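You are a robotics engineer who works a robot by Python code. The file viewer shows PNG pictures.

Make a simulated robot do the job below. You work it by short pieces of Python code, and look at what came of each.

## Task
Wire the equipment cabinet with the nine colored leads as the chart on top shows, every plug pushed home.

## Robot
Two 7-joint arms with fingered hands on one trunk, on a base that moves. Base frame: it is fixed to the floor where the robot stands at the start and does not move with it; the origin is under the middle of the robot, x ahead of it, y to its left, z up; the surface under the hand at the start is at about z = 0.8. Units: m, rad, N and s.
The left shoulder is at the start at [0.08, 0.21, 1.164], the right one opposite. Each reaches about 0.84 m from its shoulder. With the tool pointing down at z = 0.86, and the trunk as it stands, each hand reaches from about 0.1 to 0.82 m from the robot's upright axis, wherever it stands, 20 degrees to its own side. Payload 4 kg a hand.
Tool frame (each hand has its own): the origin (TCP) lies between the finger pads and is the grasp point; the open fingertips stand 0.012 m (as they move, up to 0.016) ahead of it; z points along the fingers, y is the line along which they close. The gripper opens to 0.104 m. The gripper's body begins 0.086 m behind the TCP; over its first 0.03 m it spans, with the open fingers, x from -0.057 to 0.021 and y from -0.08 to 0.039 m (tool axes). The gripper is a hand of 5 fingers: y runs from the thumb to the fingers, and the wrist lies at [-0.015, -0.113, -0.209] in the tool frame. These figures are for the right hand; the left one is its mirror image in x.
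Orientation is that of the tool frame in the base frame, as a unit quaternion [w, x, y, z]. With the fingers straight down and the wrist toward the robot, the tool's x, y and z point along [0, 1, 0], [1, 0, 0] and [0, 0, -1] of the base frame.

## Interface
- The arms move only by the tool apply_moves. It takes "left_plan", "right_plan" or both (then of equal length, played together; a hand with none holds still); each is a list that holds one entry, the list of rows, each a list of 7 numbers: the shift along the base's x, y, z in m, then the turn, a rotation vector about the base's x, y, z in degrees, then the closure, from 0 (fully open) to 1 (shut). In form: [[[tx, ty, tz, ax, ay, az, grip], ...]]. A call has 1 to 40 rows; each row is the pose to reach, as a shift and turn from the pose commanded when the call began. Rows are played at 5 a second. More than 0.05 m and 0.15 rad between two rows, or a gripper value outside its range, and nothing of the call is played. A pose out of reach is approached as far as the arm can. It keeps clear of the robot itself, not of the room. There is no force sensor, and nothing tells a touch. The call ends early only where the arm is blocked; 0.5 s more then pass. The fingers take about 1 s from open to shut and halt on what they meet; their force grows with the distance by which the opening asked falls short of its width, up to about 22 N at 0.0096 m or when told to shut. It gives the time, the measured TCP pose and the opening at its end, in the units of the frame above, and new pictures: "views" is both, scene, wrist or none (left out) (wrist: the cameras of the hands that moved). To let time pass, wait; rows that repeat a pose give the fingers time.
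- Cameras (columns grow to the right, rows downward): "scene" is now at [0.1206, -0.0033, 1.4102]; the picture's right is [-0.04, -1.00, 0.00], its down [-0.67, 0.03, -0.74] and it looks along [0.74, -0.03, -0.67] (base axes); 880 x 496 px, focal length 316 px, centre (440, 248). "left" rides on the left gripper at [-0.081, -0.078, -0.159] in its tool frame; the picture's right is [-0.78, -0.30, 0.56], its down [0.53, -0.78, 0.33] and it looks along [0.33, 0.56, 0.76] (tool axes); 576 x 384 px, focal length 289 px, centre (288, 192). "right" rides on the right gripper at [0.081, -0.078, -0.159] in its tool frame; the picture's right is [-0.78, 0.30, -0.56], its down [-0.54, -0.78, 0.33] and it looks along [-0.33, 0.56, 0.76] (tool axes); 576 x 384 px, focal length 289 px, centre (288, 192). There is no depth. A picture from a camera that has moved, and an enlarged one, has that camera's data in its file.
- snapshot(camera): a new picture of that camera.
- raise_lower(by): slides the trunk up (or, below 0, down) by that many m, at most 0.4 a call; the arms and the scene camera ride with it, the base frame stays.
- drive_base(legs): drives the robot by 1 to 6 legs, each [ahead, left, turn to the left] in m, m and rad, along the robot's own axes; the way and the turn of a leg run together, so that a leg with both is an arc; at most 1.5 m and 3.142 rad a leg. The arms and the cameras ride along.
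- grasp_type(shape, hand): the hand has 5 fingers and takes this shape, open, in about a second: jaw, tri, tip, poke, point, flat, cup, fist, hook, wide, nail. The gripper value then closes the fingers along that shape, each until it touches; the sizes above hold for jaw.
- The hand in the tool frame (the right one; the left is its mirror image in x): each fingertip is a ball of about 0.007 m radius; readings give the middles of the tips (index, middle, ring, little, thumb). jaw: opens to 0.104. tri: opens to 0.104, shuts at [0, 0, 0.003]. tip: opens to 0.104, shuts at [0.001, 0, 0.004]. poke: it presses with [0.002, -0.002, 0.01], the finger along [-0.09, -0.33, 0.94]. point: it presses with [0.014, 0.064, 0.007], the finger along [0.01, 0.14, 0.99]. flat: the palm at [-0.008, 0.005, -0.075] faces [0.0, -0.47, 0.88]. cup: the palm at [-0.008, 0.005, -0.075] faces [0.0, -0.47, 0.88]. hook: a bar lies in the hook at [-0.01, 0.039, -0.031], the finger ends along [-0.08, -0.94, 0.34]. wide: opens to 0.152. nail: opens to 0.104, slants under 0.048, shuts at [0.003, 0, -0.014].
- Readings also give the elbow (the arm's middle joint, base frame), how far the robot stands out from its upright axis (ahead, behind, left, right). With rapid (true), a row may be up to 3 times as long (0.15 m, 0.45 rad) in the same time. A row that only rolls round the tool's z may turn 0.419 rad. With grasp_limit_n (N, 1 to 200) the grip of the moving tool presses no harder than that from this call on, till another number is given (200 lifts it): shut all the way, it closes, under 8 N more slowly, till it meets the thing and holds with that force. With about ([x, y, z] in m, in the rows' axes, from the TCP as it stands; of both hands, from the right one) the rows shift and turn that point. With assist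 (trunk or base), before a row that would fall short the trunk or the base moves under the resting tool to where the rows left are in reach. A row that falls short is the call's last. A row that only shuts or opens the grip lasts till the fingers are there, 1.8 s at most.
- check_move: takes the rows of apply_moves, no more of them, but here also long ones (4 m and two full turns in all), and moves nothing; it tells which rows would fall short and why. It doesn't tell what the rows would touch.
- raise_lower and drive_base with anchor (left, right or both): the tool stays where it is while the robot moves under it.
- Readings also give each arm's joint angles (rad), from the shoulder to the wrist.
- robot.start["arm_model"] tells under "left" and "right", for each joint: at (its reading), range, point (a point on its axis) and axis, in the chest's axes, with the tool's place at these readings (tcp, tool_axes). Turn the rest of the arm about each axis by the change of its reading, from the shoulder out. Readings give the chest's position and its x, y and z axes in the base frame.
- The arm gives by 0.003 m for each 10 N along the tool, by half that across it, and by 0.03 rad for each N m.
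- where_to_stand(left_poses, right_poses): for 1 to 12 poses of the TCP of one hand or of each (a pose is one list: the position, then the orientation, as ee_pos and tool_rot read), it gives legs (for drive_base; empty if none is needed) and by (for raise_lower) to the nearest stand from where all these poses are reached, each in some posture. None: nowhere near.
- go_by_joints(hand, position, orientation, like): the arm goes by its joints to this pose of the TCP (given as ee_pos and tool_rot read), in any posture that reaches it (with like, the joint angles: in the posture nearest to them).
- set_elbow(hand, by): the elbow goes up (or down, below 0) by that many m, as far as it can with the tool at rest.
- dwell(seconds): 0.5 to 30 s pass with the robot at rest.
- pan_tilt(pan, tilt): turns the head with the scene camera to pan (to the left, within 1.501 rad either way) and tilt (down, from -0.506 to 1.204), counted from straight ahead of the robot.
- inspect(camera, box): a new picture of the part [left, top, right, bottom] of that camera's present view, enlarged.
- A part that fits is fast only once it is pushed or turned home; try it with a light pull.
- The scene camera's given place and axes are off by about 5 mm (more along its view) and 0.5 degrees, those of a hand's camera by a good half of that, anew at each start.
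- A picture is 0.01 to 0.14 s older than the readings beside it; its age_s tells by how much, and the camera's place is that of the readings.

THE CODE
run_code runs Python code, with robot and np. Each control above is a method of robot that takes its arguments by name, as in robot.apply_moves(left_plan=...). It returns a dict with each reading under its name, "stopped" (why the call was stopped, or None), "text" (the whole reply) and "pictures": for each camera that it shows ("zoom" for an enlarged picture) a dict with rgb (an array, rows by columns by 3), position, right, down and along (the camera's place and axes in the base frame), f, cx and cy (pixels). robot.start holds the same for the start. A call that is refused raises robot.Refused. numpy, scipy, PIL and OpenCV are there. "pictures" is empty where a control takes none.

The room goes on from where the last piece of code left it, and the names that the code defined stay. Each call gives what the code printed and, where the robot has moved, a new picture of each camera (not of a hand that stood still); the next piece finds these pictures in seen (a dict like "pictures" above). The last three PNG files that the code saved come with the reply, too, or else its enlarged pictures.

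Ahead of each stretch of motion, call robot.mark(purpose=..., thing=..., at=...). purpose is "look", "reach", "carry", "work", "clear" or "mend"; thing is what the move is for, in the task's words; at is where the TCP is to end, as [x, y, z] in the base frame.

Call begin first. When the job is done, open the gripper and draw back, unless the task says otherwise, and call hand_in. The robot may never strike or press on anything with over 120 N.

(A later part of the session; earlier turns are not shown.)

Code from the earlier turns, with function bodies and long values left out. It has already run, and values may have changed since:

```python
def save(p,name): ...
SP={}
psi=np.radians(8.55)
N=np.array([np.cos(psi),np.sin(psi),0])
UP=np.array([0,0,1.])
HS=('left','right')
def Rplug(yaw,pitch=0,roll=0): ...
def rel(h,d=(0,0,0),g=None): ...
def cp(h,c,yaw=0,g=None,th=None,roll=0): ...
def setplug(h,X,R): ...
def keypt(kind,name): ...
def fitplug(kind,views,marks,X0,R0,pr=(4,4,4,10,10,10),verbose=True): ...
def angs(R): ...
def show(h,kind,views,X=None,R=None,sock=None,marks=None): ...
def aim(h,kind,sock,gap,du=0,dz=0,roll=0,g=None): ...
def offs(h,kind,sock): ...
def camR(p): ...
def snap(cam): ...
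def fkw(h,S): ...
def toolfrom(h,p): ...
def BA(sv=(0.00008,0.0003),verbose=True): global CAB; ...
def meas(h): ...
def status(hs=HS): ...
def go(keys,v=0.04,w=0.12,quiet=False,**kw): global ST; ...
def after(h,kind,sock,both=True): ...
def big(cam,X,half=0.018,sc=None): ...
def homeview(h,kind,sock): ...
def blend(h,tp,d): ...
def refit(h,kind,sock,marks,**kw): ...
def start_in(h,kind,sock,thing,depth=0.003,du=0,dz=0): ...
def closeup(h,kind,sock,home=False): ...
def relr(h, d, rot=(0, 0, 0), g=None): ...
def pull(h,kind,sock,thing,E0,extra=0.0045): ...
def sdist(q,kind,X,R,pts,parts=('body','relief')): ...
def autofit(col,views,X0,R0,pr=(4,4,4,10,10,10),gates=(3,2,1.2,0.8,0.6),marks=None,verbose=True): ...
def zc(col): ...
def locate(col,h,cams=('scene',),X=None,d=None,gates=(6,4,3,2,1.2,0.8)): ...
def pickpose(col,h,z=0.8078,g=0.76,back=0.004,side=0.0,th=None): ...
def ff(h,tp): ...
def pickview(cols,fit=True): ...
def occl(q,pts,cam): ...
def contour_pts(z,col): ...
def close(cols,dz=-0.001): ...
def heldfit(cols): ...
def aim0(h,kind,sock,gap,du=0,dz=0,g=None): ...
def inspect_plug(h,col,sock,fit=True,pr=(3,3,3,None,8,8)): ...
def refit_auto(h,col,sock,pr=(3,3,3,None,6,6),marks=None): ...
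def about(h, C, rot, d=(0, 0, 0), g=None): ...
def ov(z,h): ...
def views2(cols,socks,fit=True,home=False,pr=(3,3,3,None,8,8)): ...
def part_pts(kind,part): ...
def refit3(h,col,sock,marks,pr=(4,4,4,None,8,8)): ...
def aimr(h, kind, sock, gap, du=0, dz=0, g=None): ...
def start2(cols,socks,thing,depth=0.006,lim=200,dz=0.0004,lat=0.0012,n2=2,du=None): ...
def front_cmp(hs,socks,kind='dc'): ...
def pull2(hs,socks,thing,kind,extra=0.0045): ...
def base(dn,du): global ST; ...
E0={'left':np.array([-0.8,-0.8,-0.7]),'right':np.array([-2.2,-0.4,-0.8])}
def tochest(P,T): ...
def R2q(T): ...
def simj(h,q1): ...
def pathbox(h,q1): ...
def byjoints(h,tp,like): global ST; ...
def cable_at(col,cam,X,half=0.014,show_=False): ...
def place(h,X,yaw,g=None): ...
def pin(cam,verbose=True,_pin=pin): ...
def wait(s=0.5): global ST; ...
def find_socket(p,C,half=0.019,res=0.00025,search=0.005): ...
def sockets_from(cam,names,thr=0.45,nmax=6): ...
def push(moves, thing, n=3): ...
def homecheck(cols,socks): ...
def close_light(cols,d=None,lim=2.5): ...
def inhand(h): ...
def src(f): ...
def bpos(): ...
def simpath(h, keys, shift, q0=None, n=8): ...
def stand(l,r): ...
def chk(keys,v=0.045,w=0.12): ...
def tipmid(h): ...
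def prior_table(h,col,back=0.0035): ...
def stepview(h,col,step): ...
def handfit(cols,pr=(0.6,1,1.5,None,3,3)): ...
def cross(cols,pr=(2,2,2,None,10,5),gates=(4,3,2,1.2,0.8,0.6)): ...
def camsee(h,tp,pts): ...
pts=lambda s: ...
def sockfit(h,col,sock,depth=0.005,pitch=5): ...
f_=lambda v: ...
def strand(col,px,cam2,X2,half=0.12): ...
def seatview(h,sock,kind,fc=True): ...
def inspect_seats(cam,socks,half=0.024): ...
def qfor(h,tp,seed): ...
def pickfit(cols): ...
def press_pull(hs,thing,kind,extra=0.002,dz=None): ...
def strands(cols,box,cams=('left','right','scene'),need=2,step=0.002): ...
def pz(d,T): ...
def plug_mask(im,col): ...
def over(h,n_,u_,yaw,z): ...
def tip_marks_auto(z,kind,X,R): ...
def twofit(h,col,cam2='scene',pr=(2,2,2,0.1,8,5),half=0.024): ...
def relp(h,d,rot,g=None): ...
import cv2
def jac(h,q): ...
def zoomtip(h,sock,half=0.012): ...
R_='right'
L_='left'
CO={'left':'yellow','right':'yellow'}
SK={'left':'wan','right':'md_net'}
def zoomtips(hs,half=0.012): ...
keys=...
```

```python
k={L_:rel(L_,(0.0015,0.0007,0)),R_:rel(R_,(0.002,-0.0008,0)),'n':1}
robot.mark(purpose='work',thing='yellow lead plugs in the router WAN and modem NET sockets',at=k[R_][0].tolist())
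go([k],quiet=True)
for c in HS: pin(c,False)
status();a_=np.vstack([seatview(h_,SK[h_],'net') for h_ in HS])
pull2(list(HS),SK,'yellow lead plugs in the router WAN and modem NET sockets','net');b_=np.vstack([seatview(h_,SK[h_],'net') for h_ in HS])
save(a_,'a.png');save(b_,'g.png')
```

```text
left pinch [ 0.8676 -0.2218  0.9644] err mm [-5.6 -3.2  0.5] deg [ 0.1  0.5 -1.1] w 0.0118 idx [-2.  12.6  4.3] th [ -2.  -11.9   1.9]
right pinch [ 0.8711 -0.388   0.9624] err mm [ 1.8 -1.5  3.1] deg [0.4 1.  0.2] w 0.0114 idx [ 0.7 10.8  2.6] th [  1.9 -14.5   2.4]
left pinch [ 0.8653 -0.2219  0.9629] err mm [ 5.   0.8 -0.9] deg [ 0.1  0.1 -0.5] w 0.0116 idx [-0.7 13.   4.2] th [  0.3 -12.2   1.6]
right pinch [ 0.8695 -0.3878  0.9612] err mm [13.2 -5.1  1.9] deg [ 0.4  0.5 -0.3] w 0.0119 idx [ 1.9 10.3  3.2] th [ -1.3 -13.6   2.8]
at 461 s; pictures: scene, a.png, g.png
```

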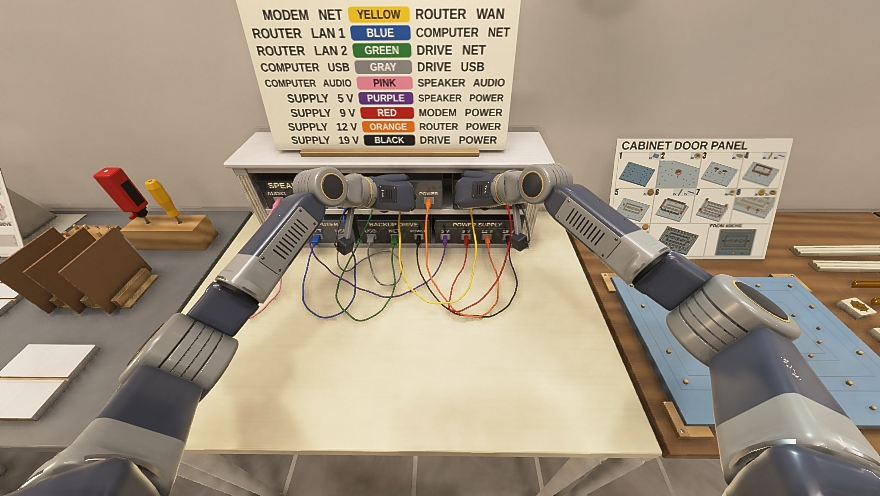

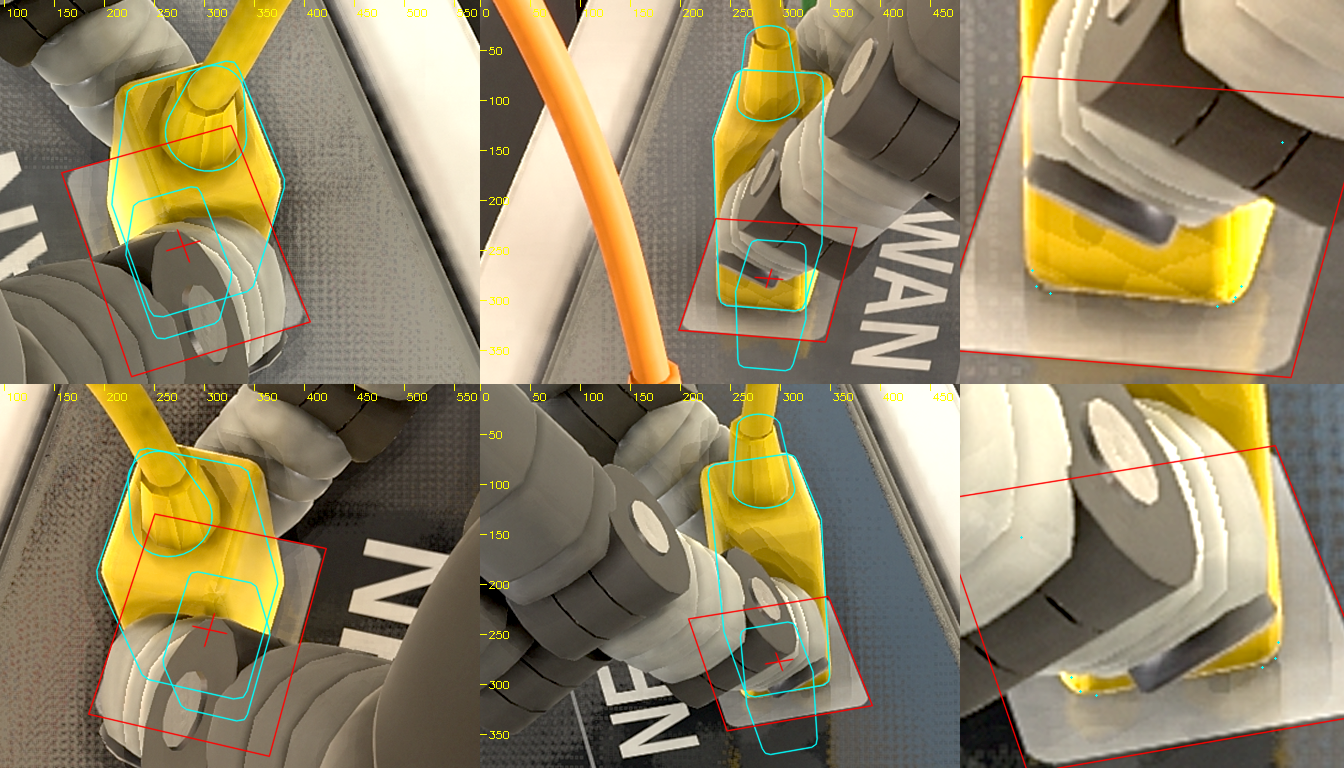

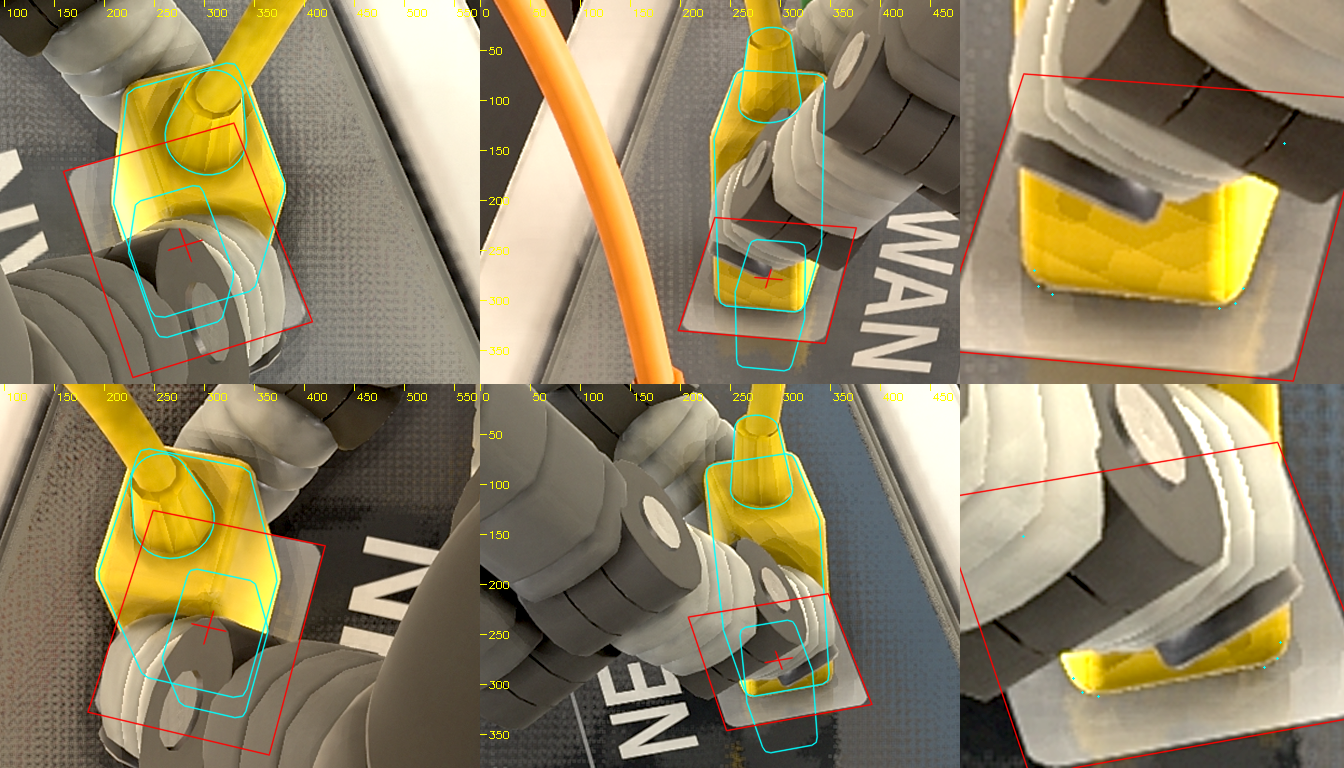

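```python
keys=[dict({h_:rel(h_,(0.0022,0,0),0.73) for h_ in HS},n=2),{h_:rel(h_,(-0.02,0,0.028),0.73) for h_ in HS},{L_:rel(L_,(-0.075,0.02,0.05),0.65),R_:rel(R_,(-0.08,-0.035,0.05),0.65)}]
print(chk(keys))
robot.mark(purpose='clear',thing='yellow lead plugs',at=keys[-1][L_][0].tolist())
go(keys)
for c in ('left','right','scene'): pin(c,True)
r1=inspect_seats('right',['wan','lan2','lan1','rt_pow']);r2=inspect_seats('right',['dr_pow','dr_net','dr_usb','pc_usb']);r3=inspect_seats('right',['v5','v9','v12','v19'])
save(np.vstack([r1,r2,r3]),'a.png')
l1=inspect_seats('left',['md_net','md_pow','wan','lan2']);l2=inspect_seats('left',['v5','v9','v12','v19']);l3=inspect_seats('left',['dr_pow','dr_net','dr_usb','rt_pow'])
save(np.vstack([l1,l2,l3]),'g.png')
```

```text
OK
left pinch [ 0.7865 -0.2016  1.0129] err mm [ 1.1  1.1 -0.9] deg [ 0.2  0.1 -0.5] w 0.0364 idx [-0.3 24.7  4. ] th [  0.5 -26.3   3.6]
right pinch [ 0.7877 -0.4236  1.0121] err mm [11.4 -5.9  2.8] deg [ 0.4  0.4 -0.5] w 0.0374 idx [ 1.5 24.9  3.9] th [ -0.1 -26.1   3.1]
pin left231 6 [-1.  -0.6  0.5  0.6 -1.2 -0.2] rms 0.15
pin right231 6 [-0.4 -0.7  0.4  1.  -0.7 -1. ] rms 0.17
pin scene231 5 [ 0.2  0.  -0.1 -0.2  0.6  0.3] rms 0.12
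at 463 s; pictures: scene, right, left, a.png, g.png
```

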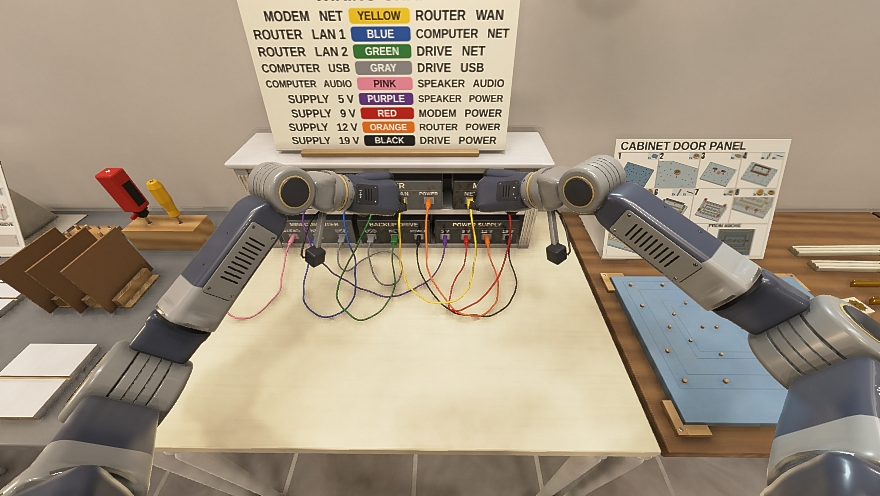

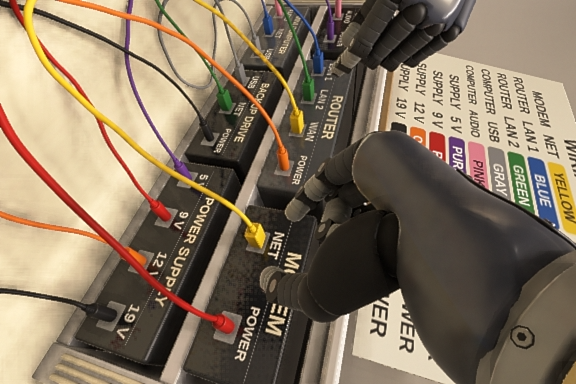

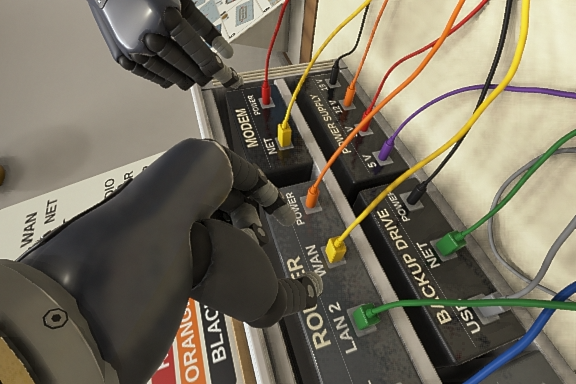

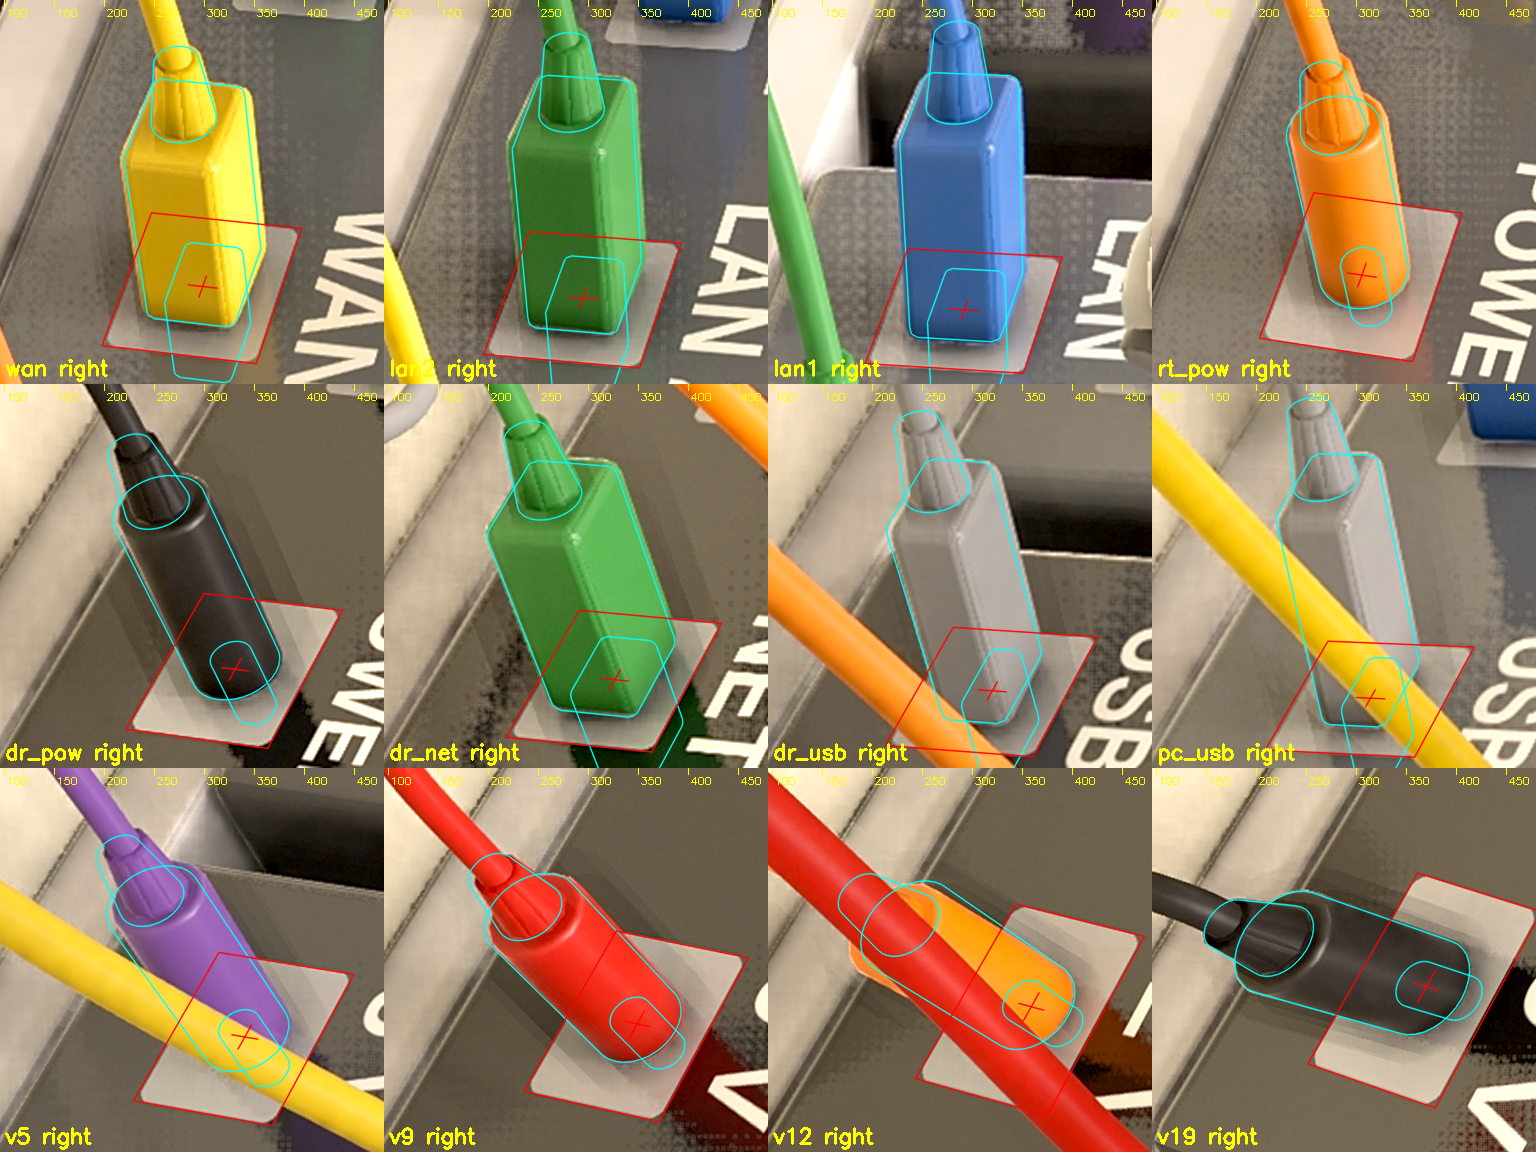

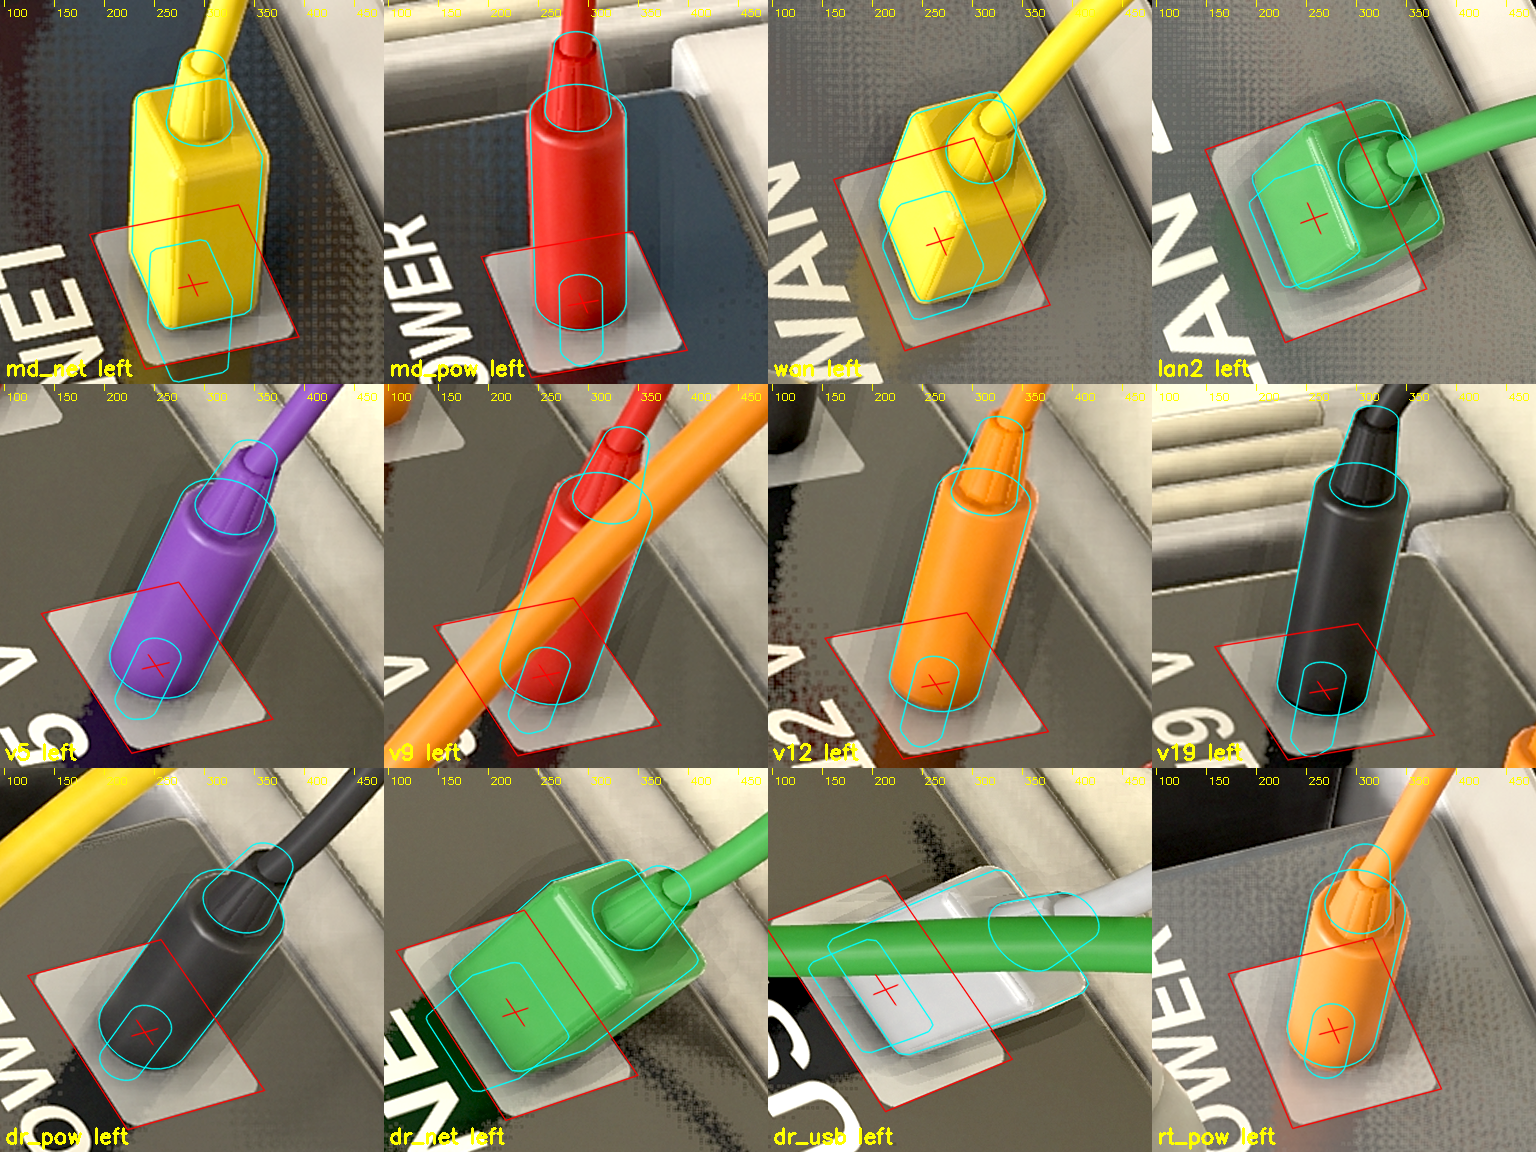

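```python
r1=inspect_seats('right',['spk_audio','spk_pow','pc_audio','pc_net'])
save(r1,'g.png')
fin={L_:ff(L_,cp(L_,(0.68,0.03,1.04),yaw=0,g=0.0)),R_:ff(R_,cp(R_,(0.66,-0.56,1.04),yaw=0,g=0.0))}
keys=[{L_:ff(L_,cp(L_,(0.73,-0.13,1.035),g=0.35)),R_:ff(R_,cp(R_,(0.72,-0.48,1.035),g=0.35))},fin]
print(chk(keys))
```

```text
OK
at 463 s; pictures: scene, g.png
```

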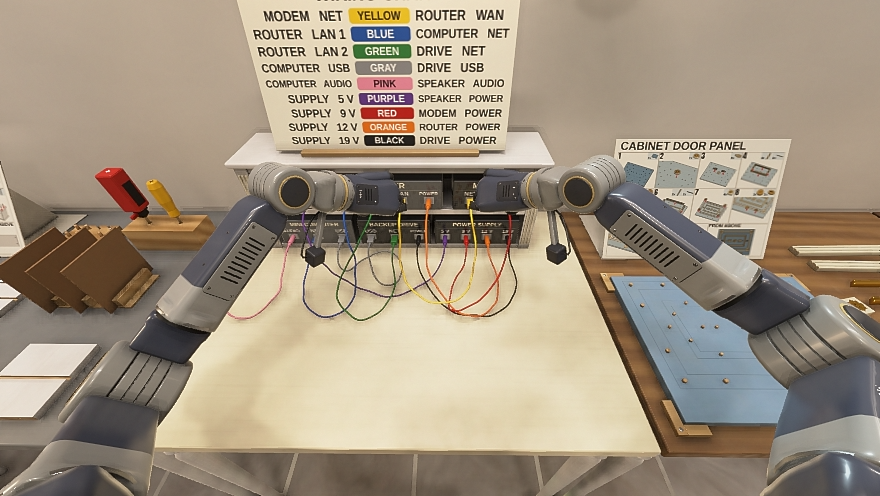

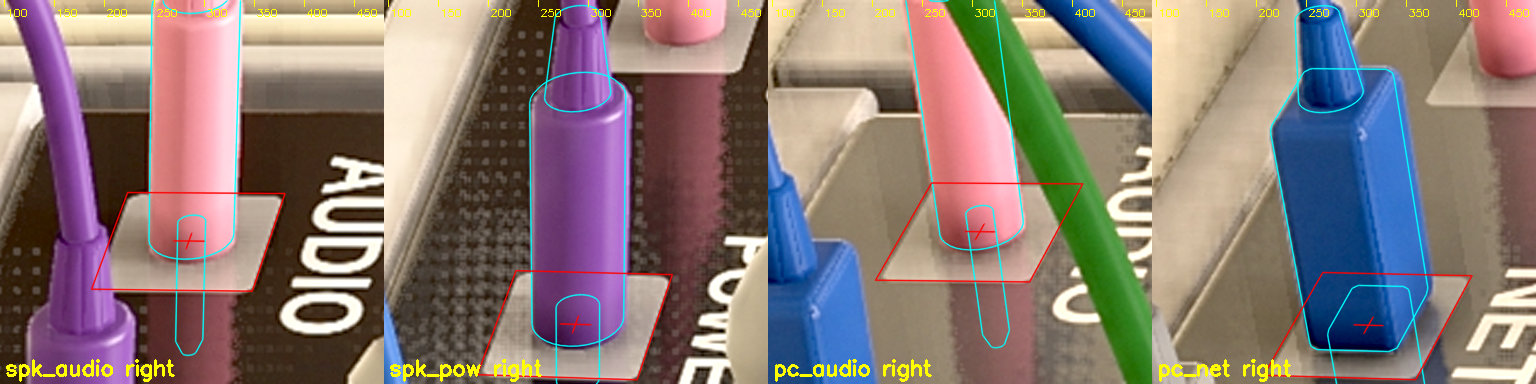

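```python
fin={L_:ff(L_,cp(L_,(0.64,-0.01,1.04),yaw=0,g=0.0)),R_:ff(R_,cp(R_,(0.64,-0.58,1.04),yaw=0,g=0.0))}
keys=[{L_:ff(L_,cp(L_,(0.72,-0.14,1.035),g=0.35)),R_:ff(R_,cp(R_,(0.72,-0.48,1.035),g=0.35))},fin]
print(chk(keys))
robot.mark(purpose='clear',thing='the wired cabinet',at=fin[L_][0].tolist())
go(keys,v=0.04)
z=robot.inspect(camera='scene',box=[215,0,565,335])['pictures']['zoom']['rgb']
s=1400/z.shape[1];save(cv2.resize(z,None,fx=s,fy=s,interpolation=cv2.INTER_CUBIC) if s<1 or s>1.2 else z,'g.png')
z=robot.inspect(camera='scene',box=[245,170,545,260])['pictures']['zoom']['rgb'];save(cv2.resize(z,None,fx=1700/z.shape[1],fy=1700/z.shape[1],interpolation=cv2.INTER_CUBIC),'a.png')
```

```text
OK
left pinch [ 0.6361 -0.0081  1.0401] err mm [-1.1  2.9 -0.5] deg [ 0.6 -0.1 -0.7] w 0.0897 idx [-0.3 57.3  2.9] th [  0.1 -59.5   0.9]
right pinch [ 0.6404 -0.5787  1.0396] err mm [10.8 -4.   1.6] deg [ 0.2  0.6 -0.2] w 0.0899 idx [-0.3 57.3  1.8] th [ -0.2 -59.3   0.6]
at 469 s; pictures: scene, right, left, g.png, a.png
```

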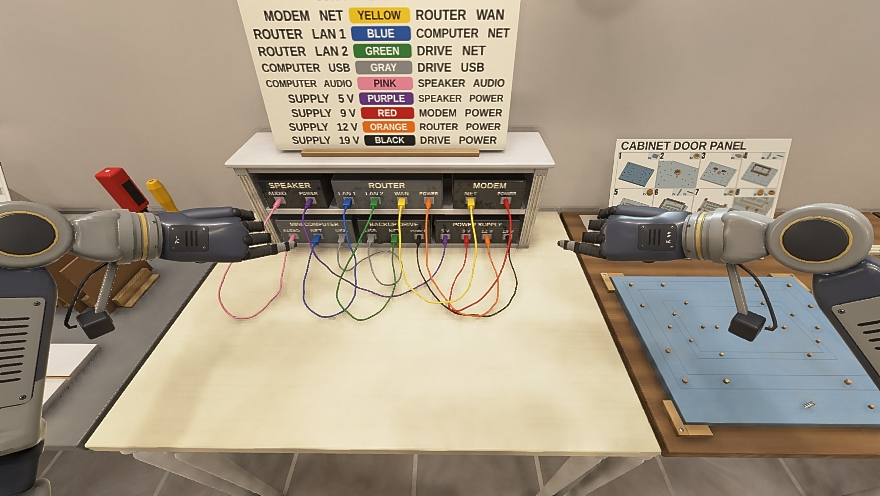

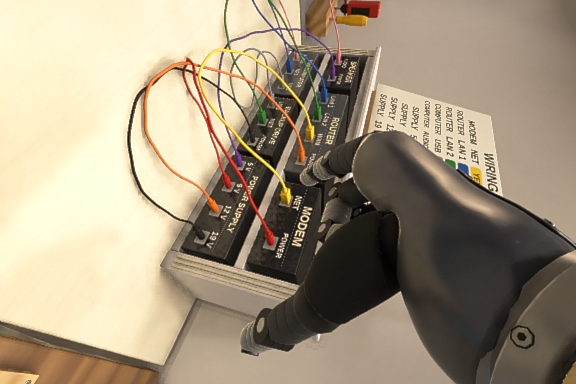

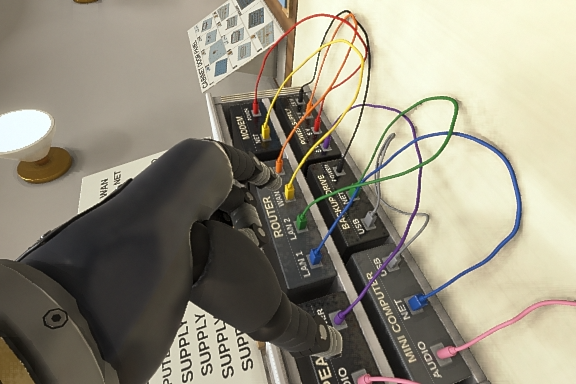

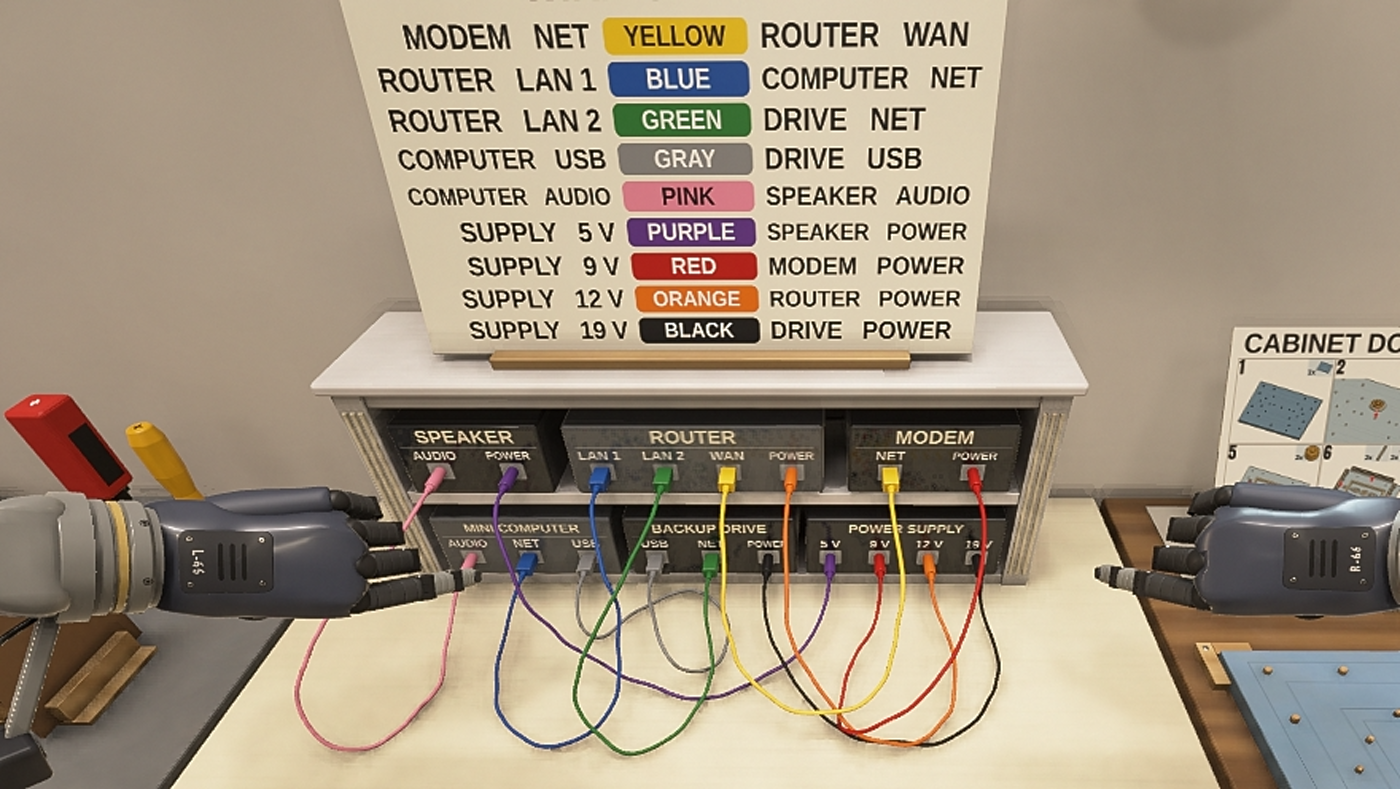

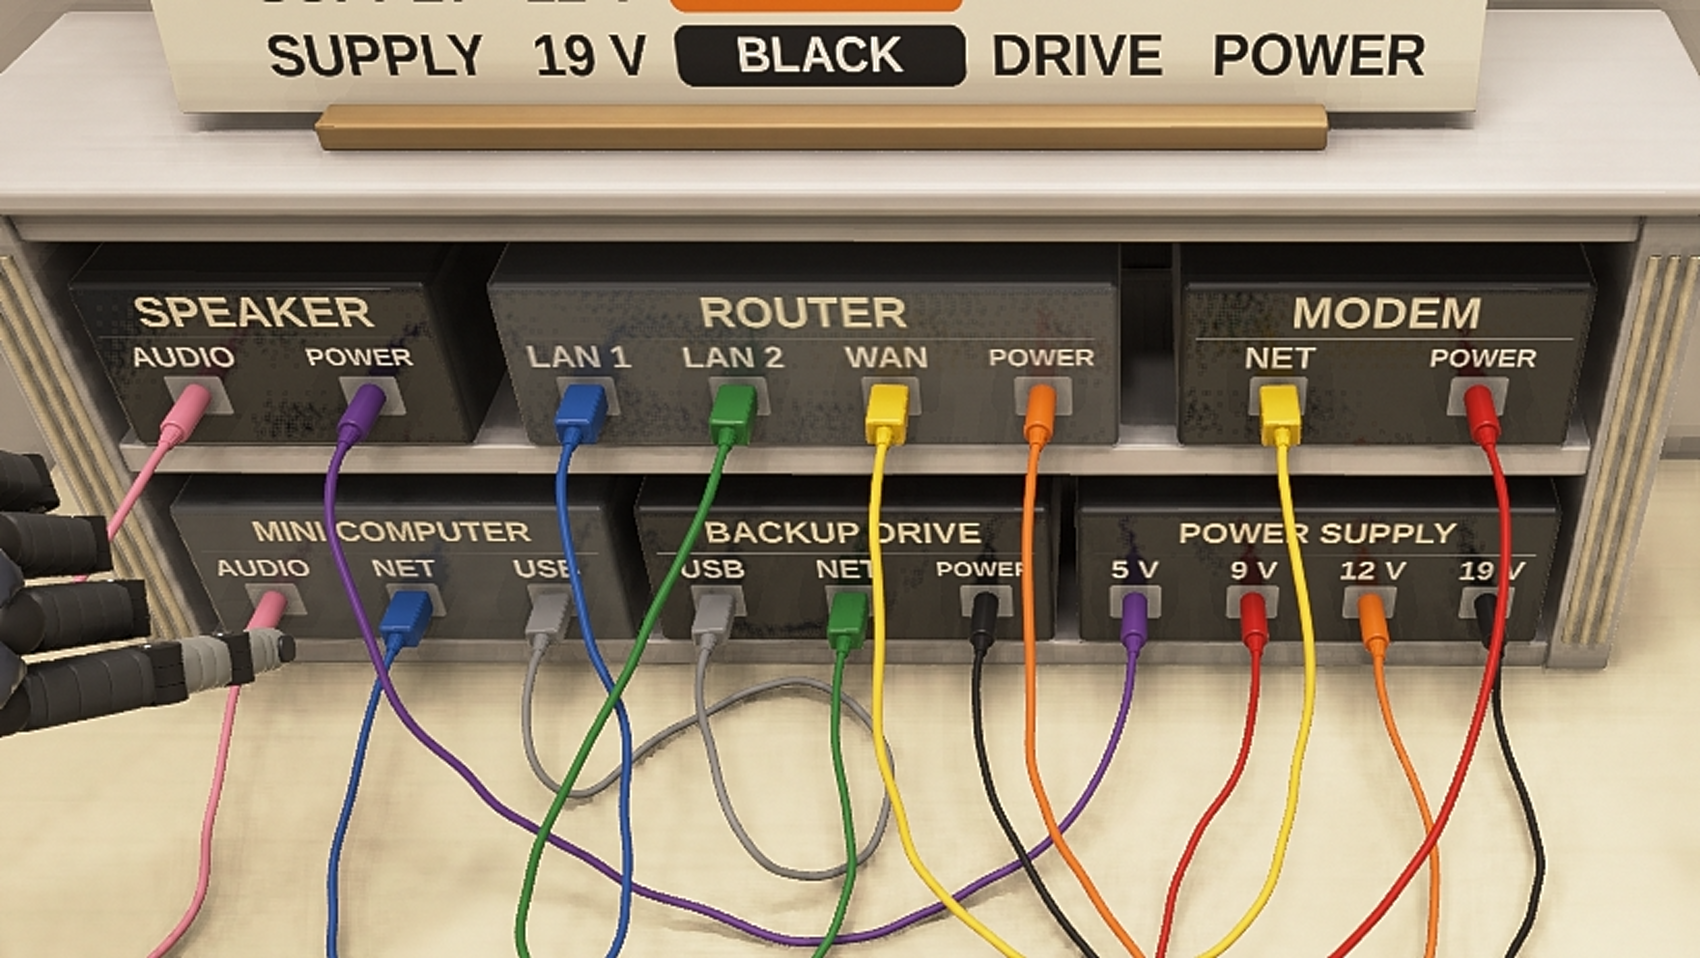

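Request:
hand_in()

```text
Handed in.
```

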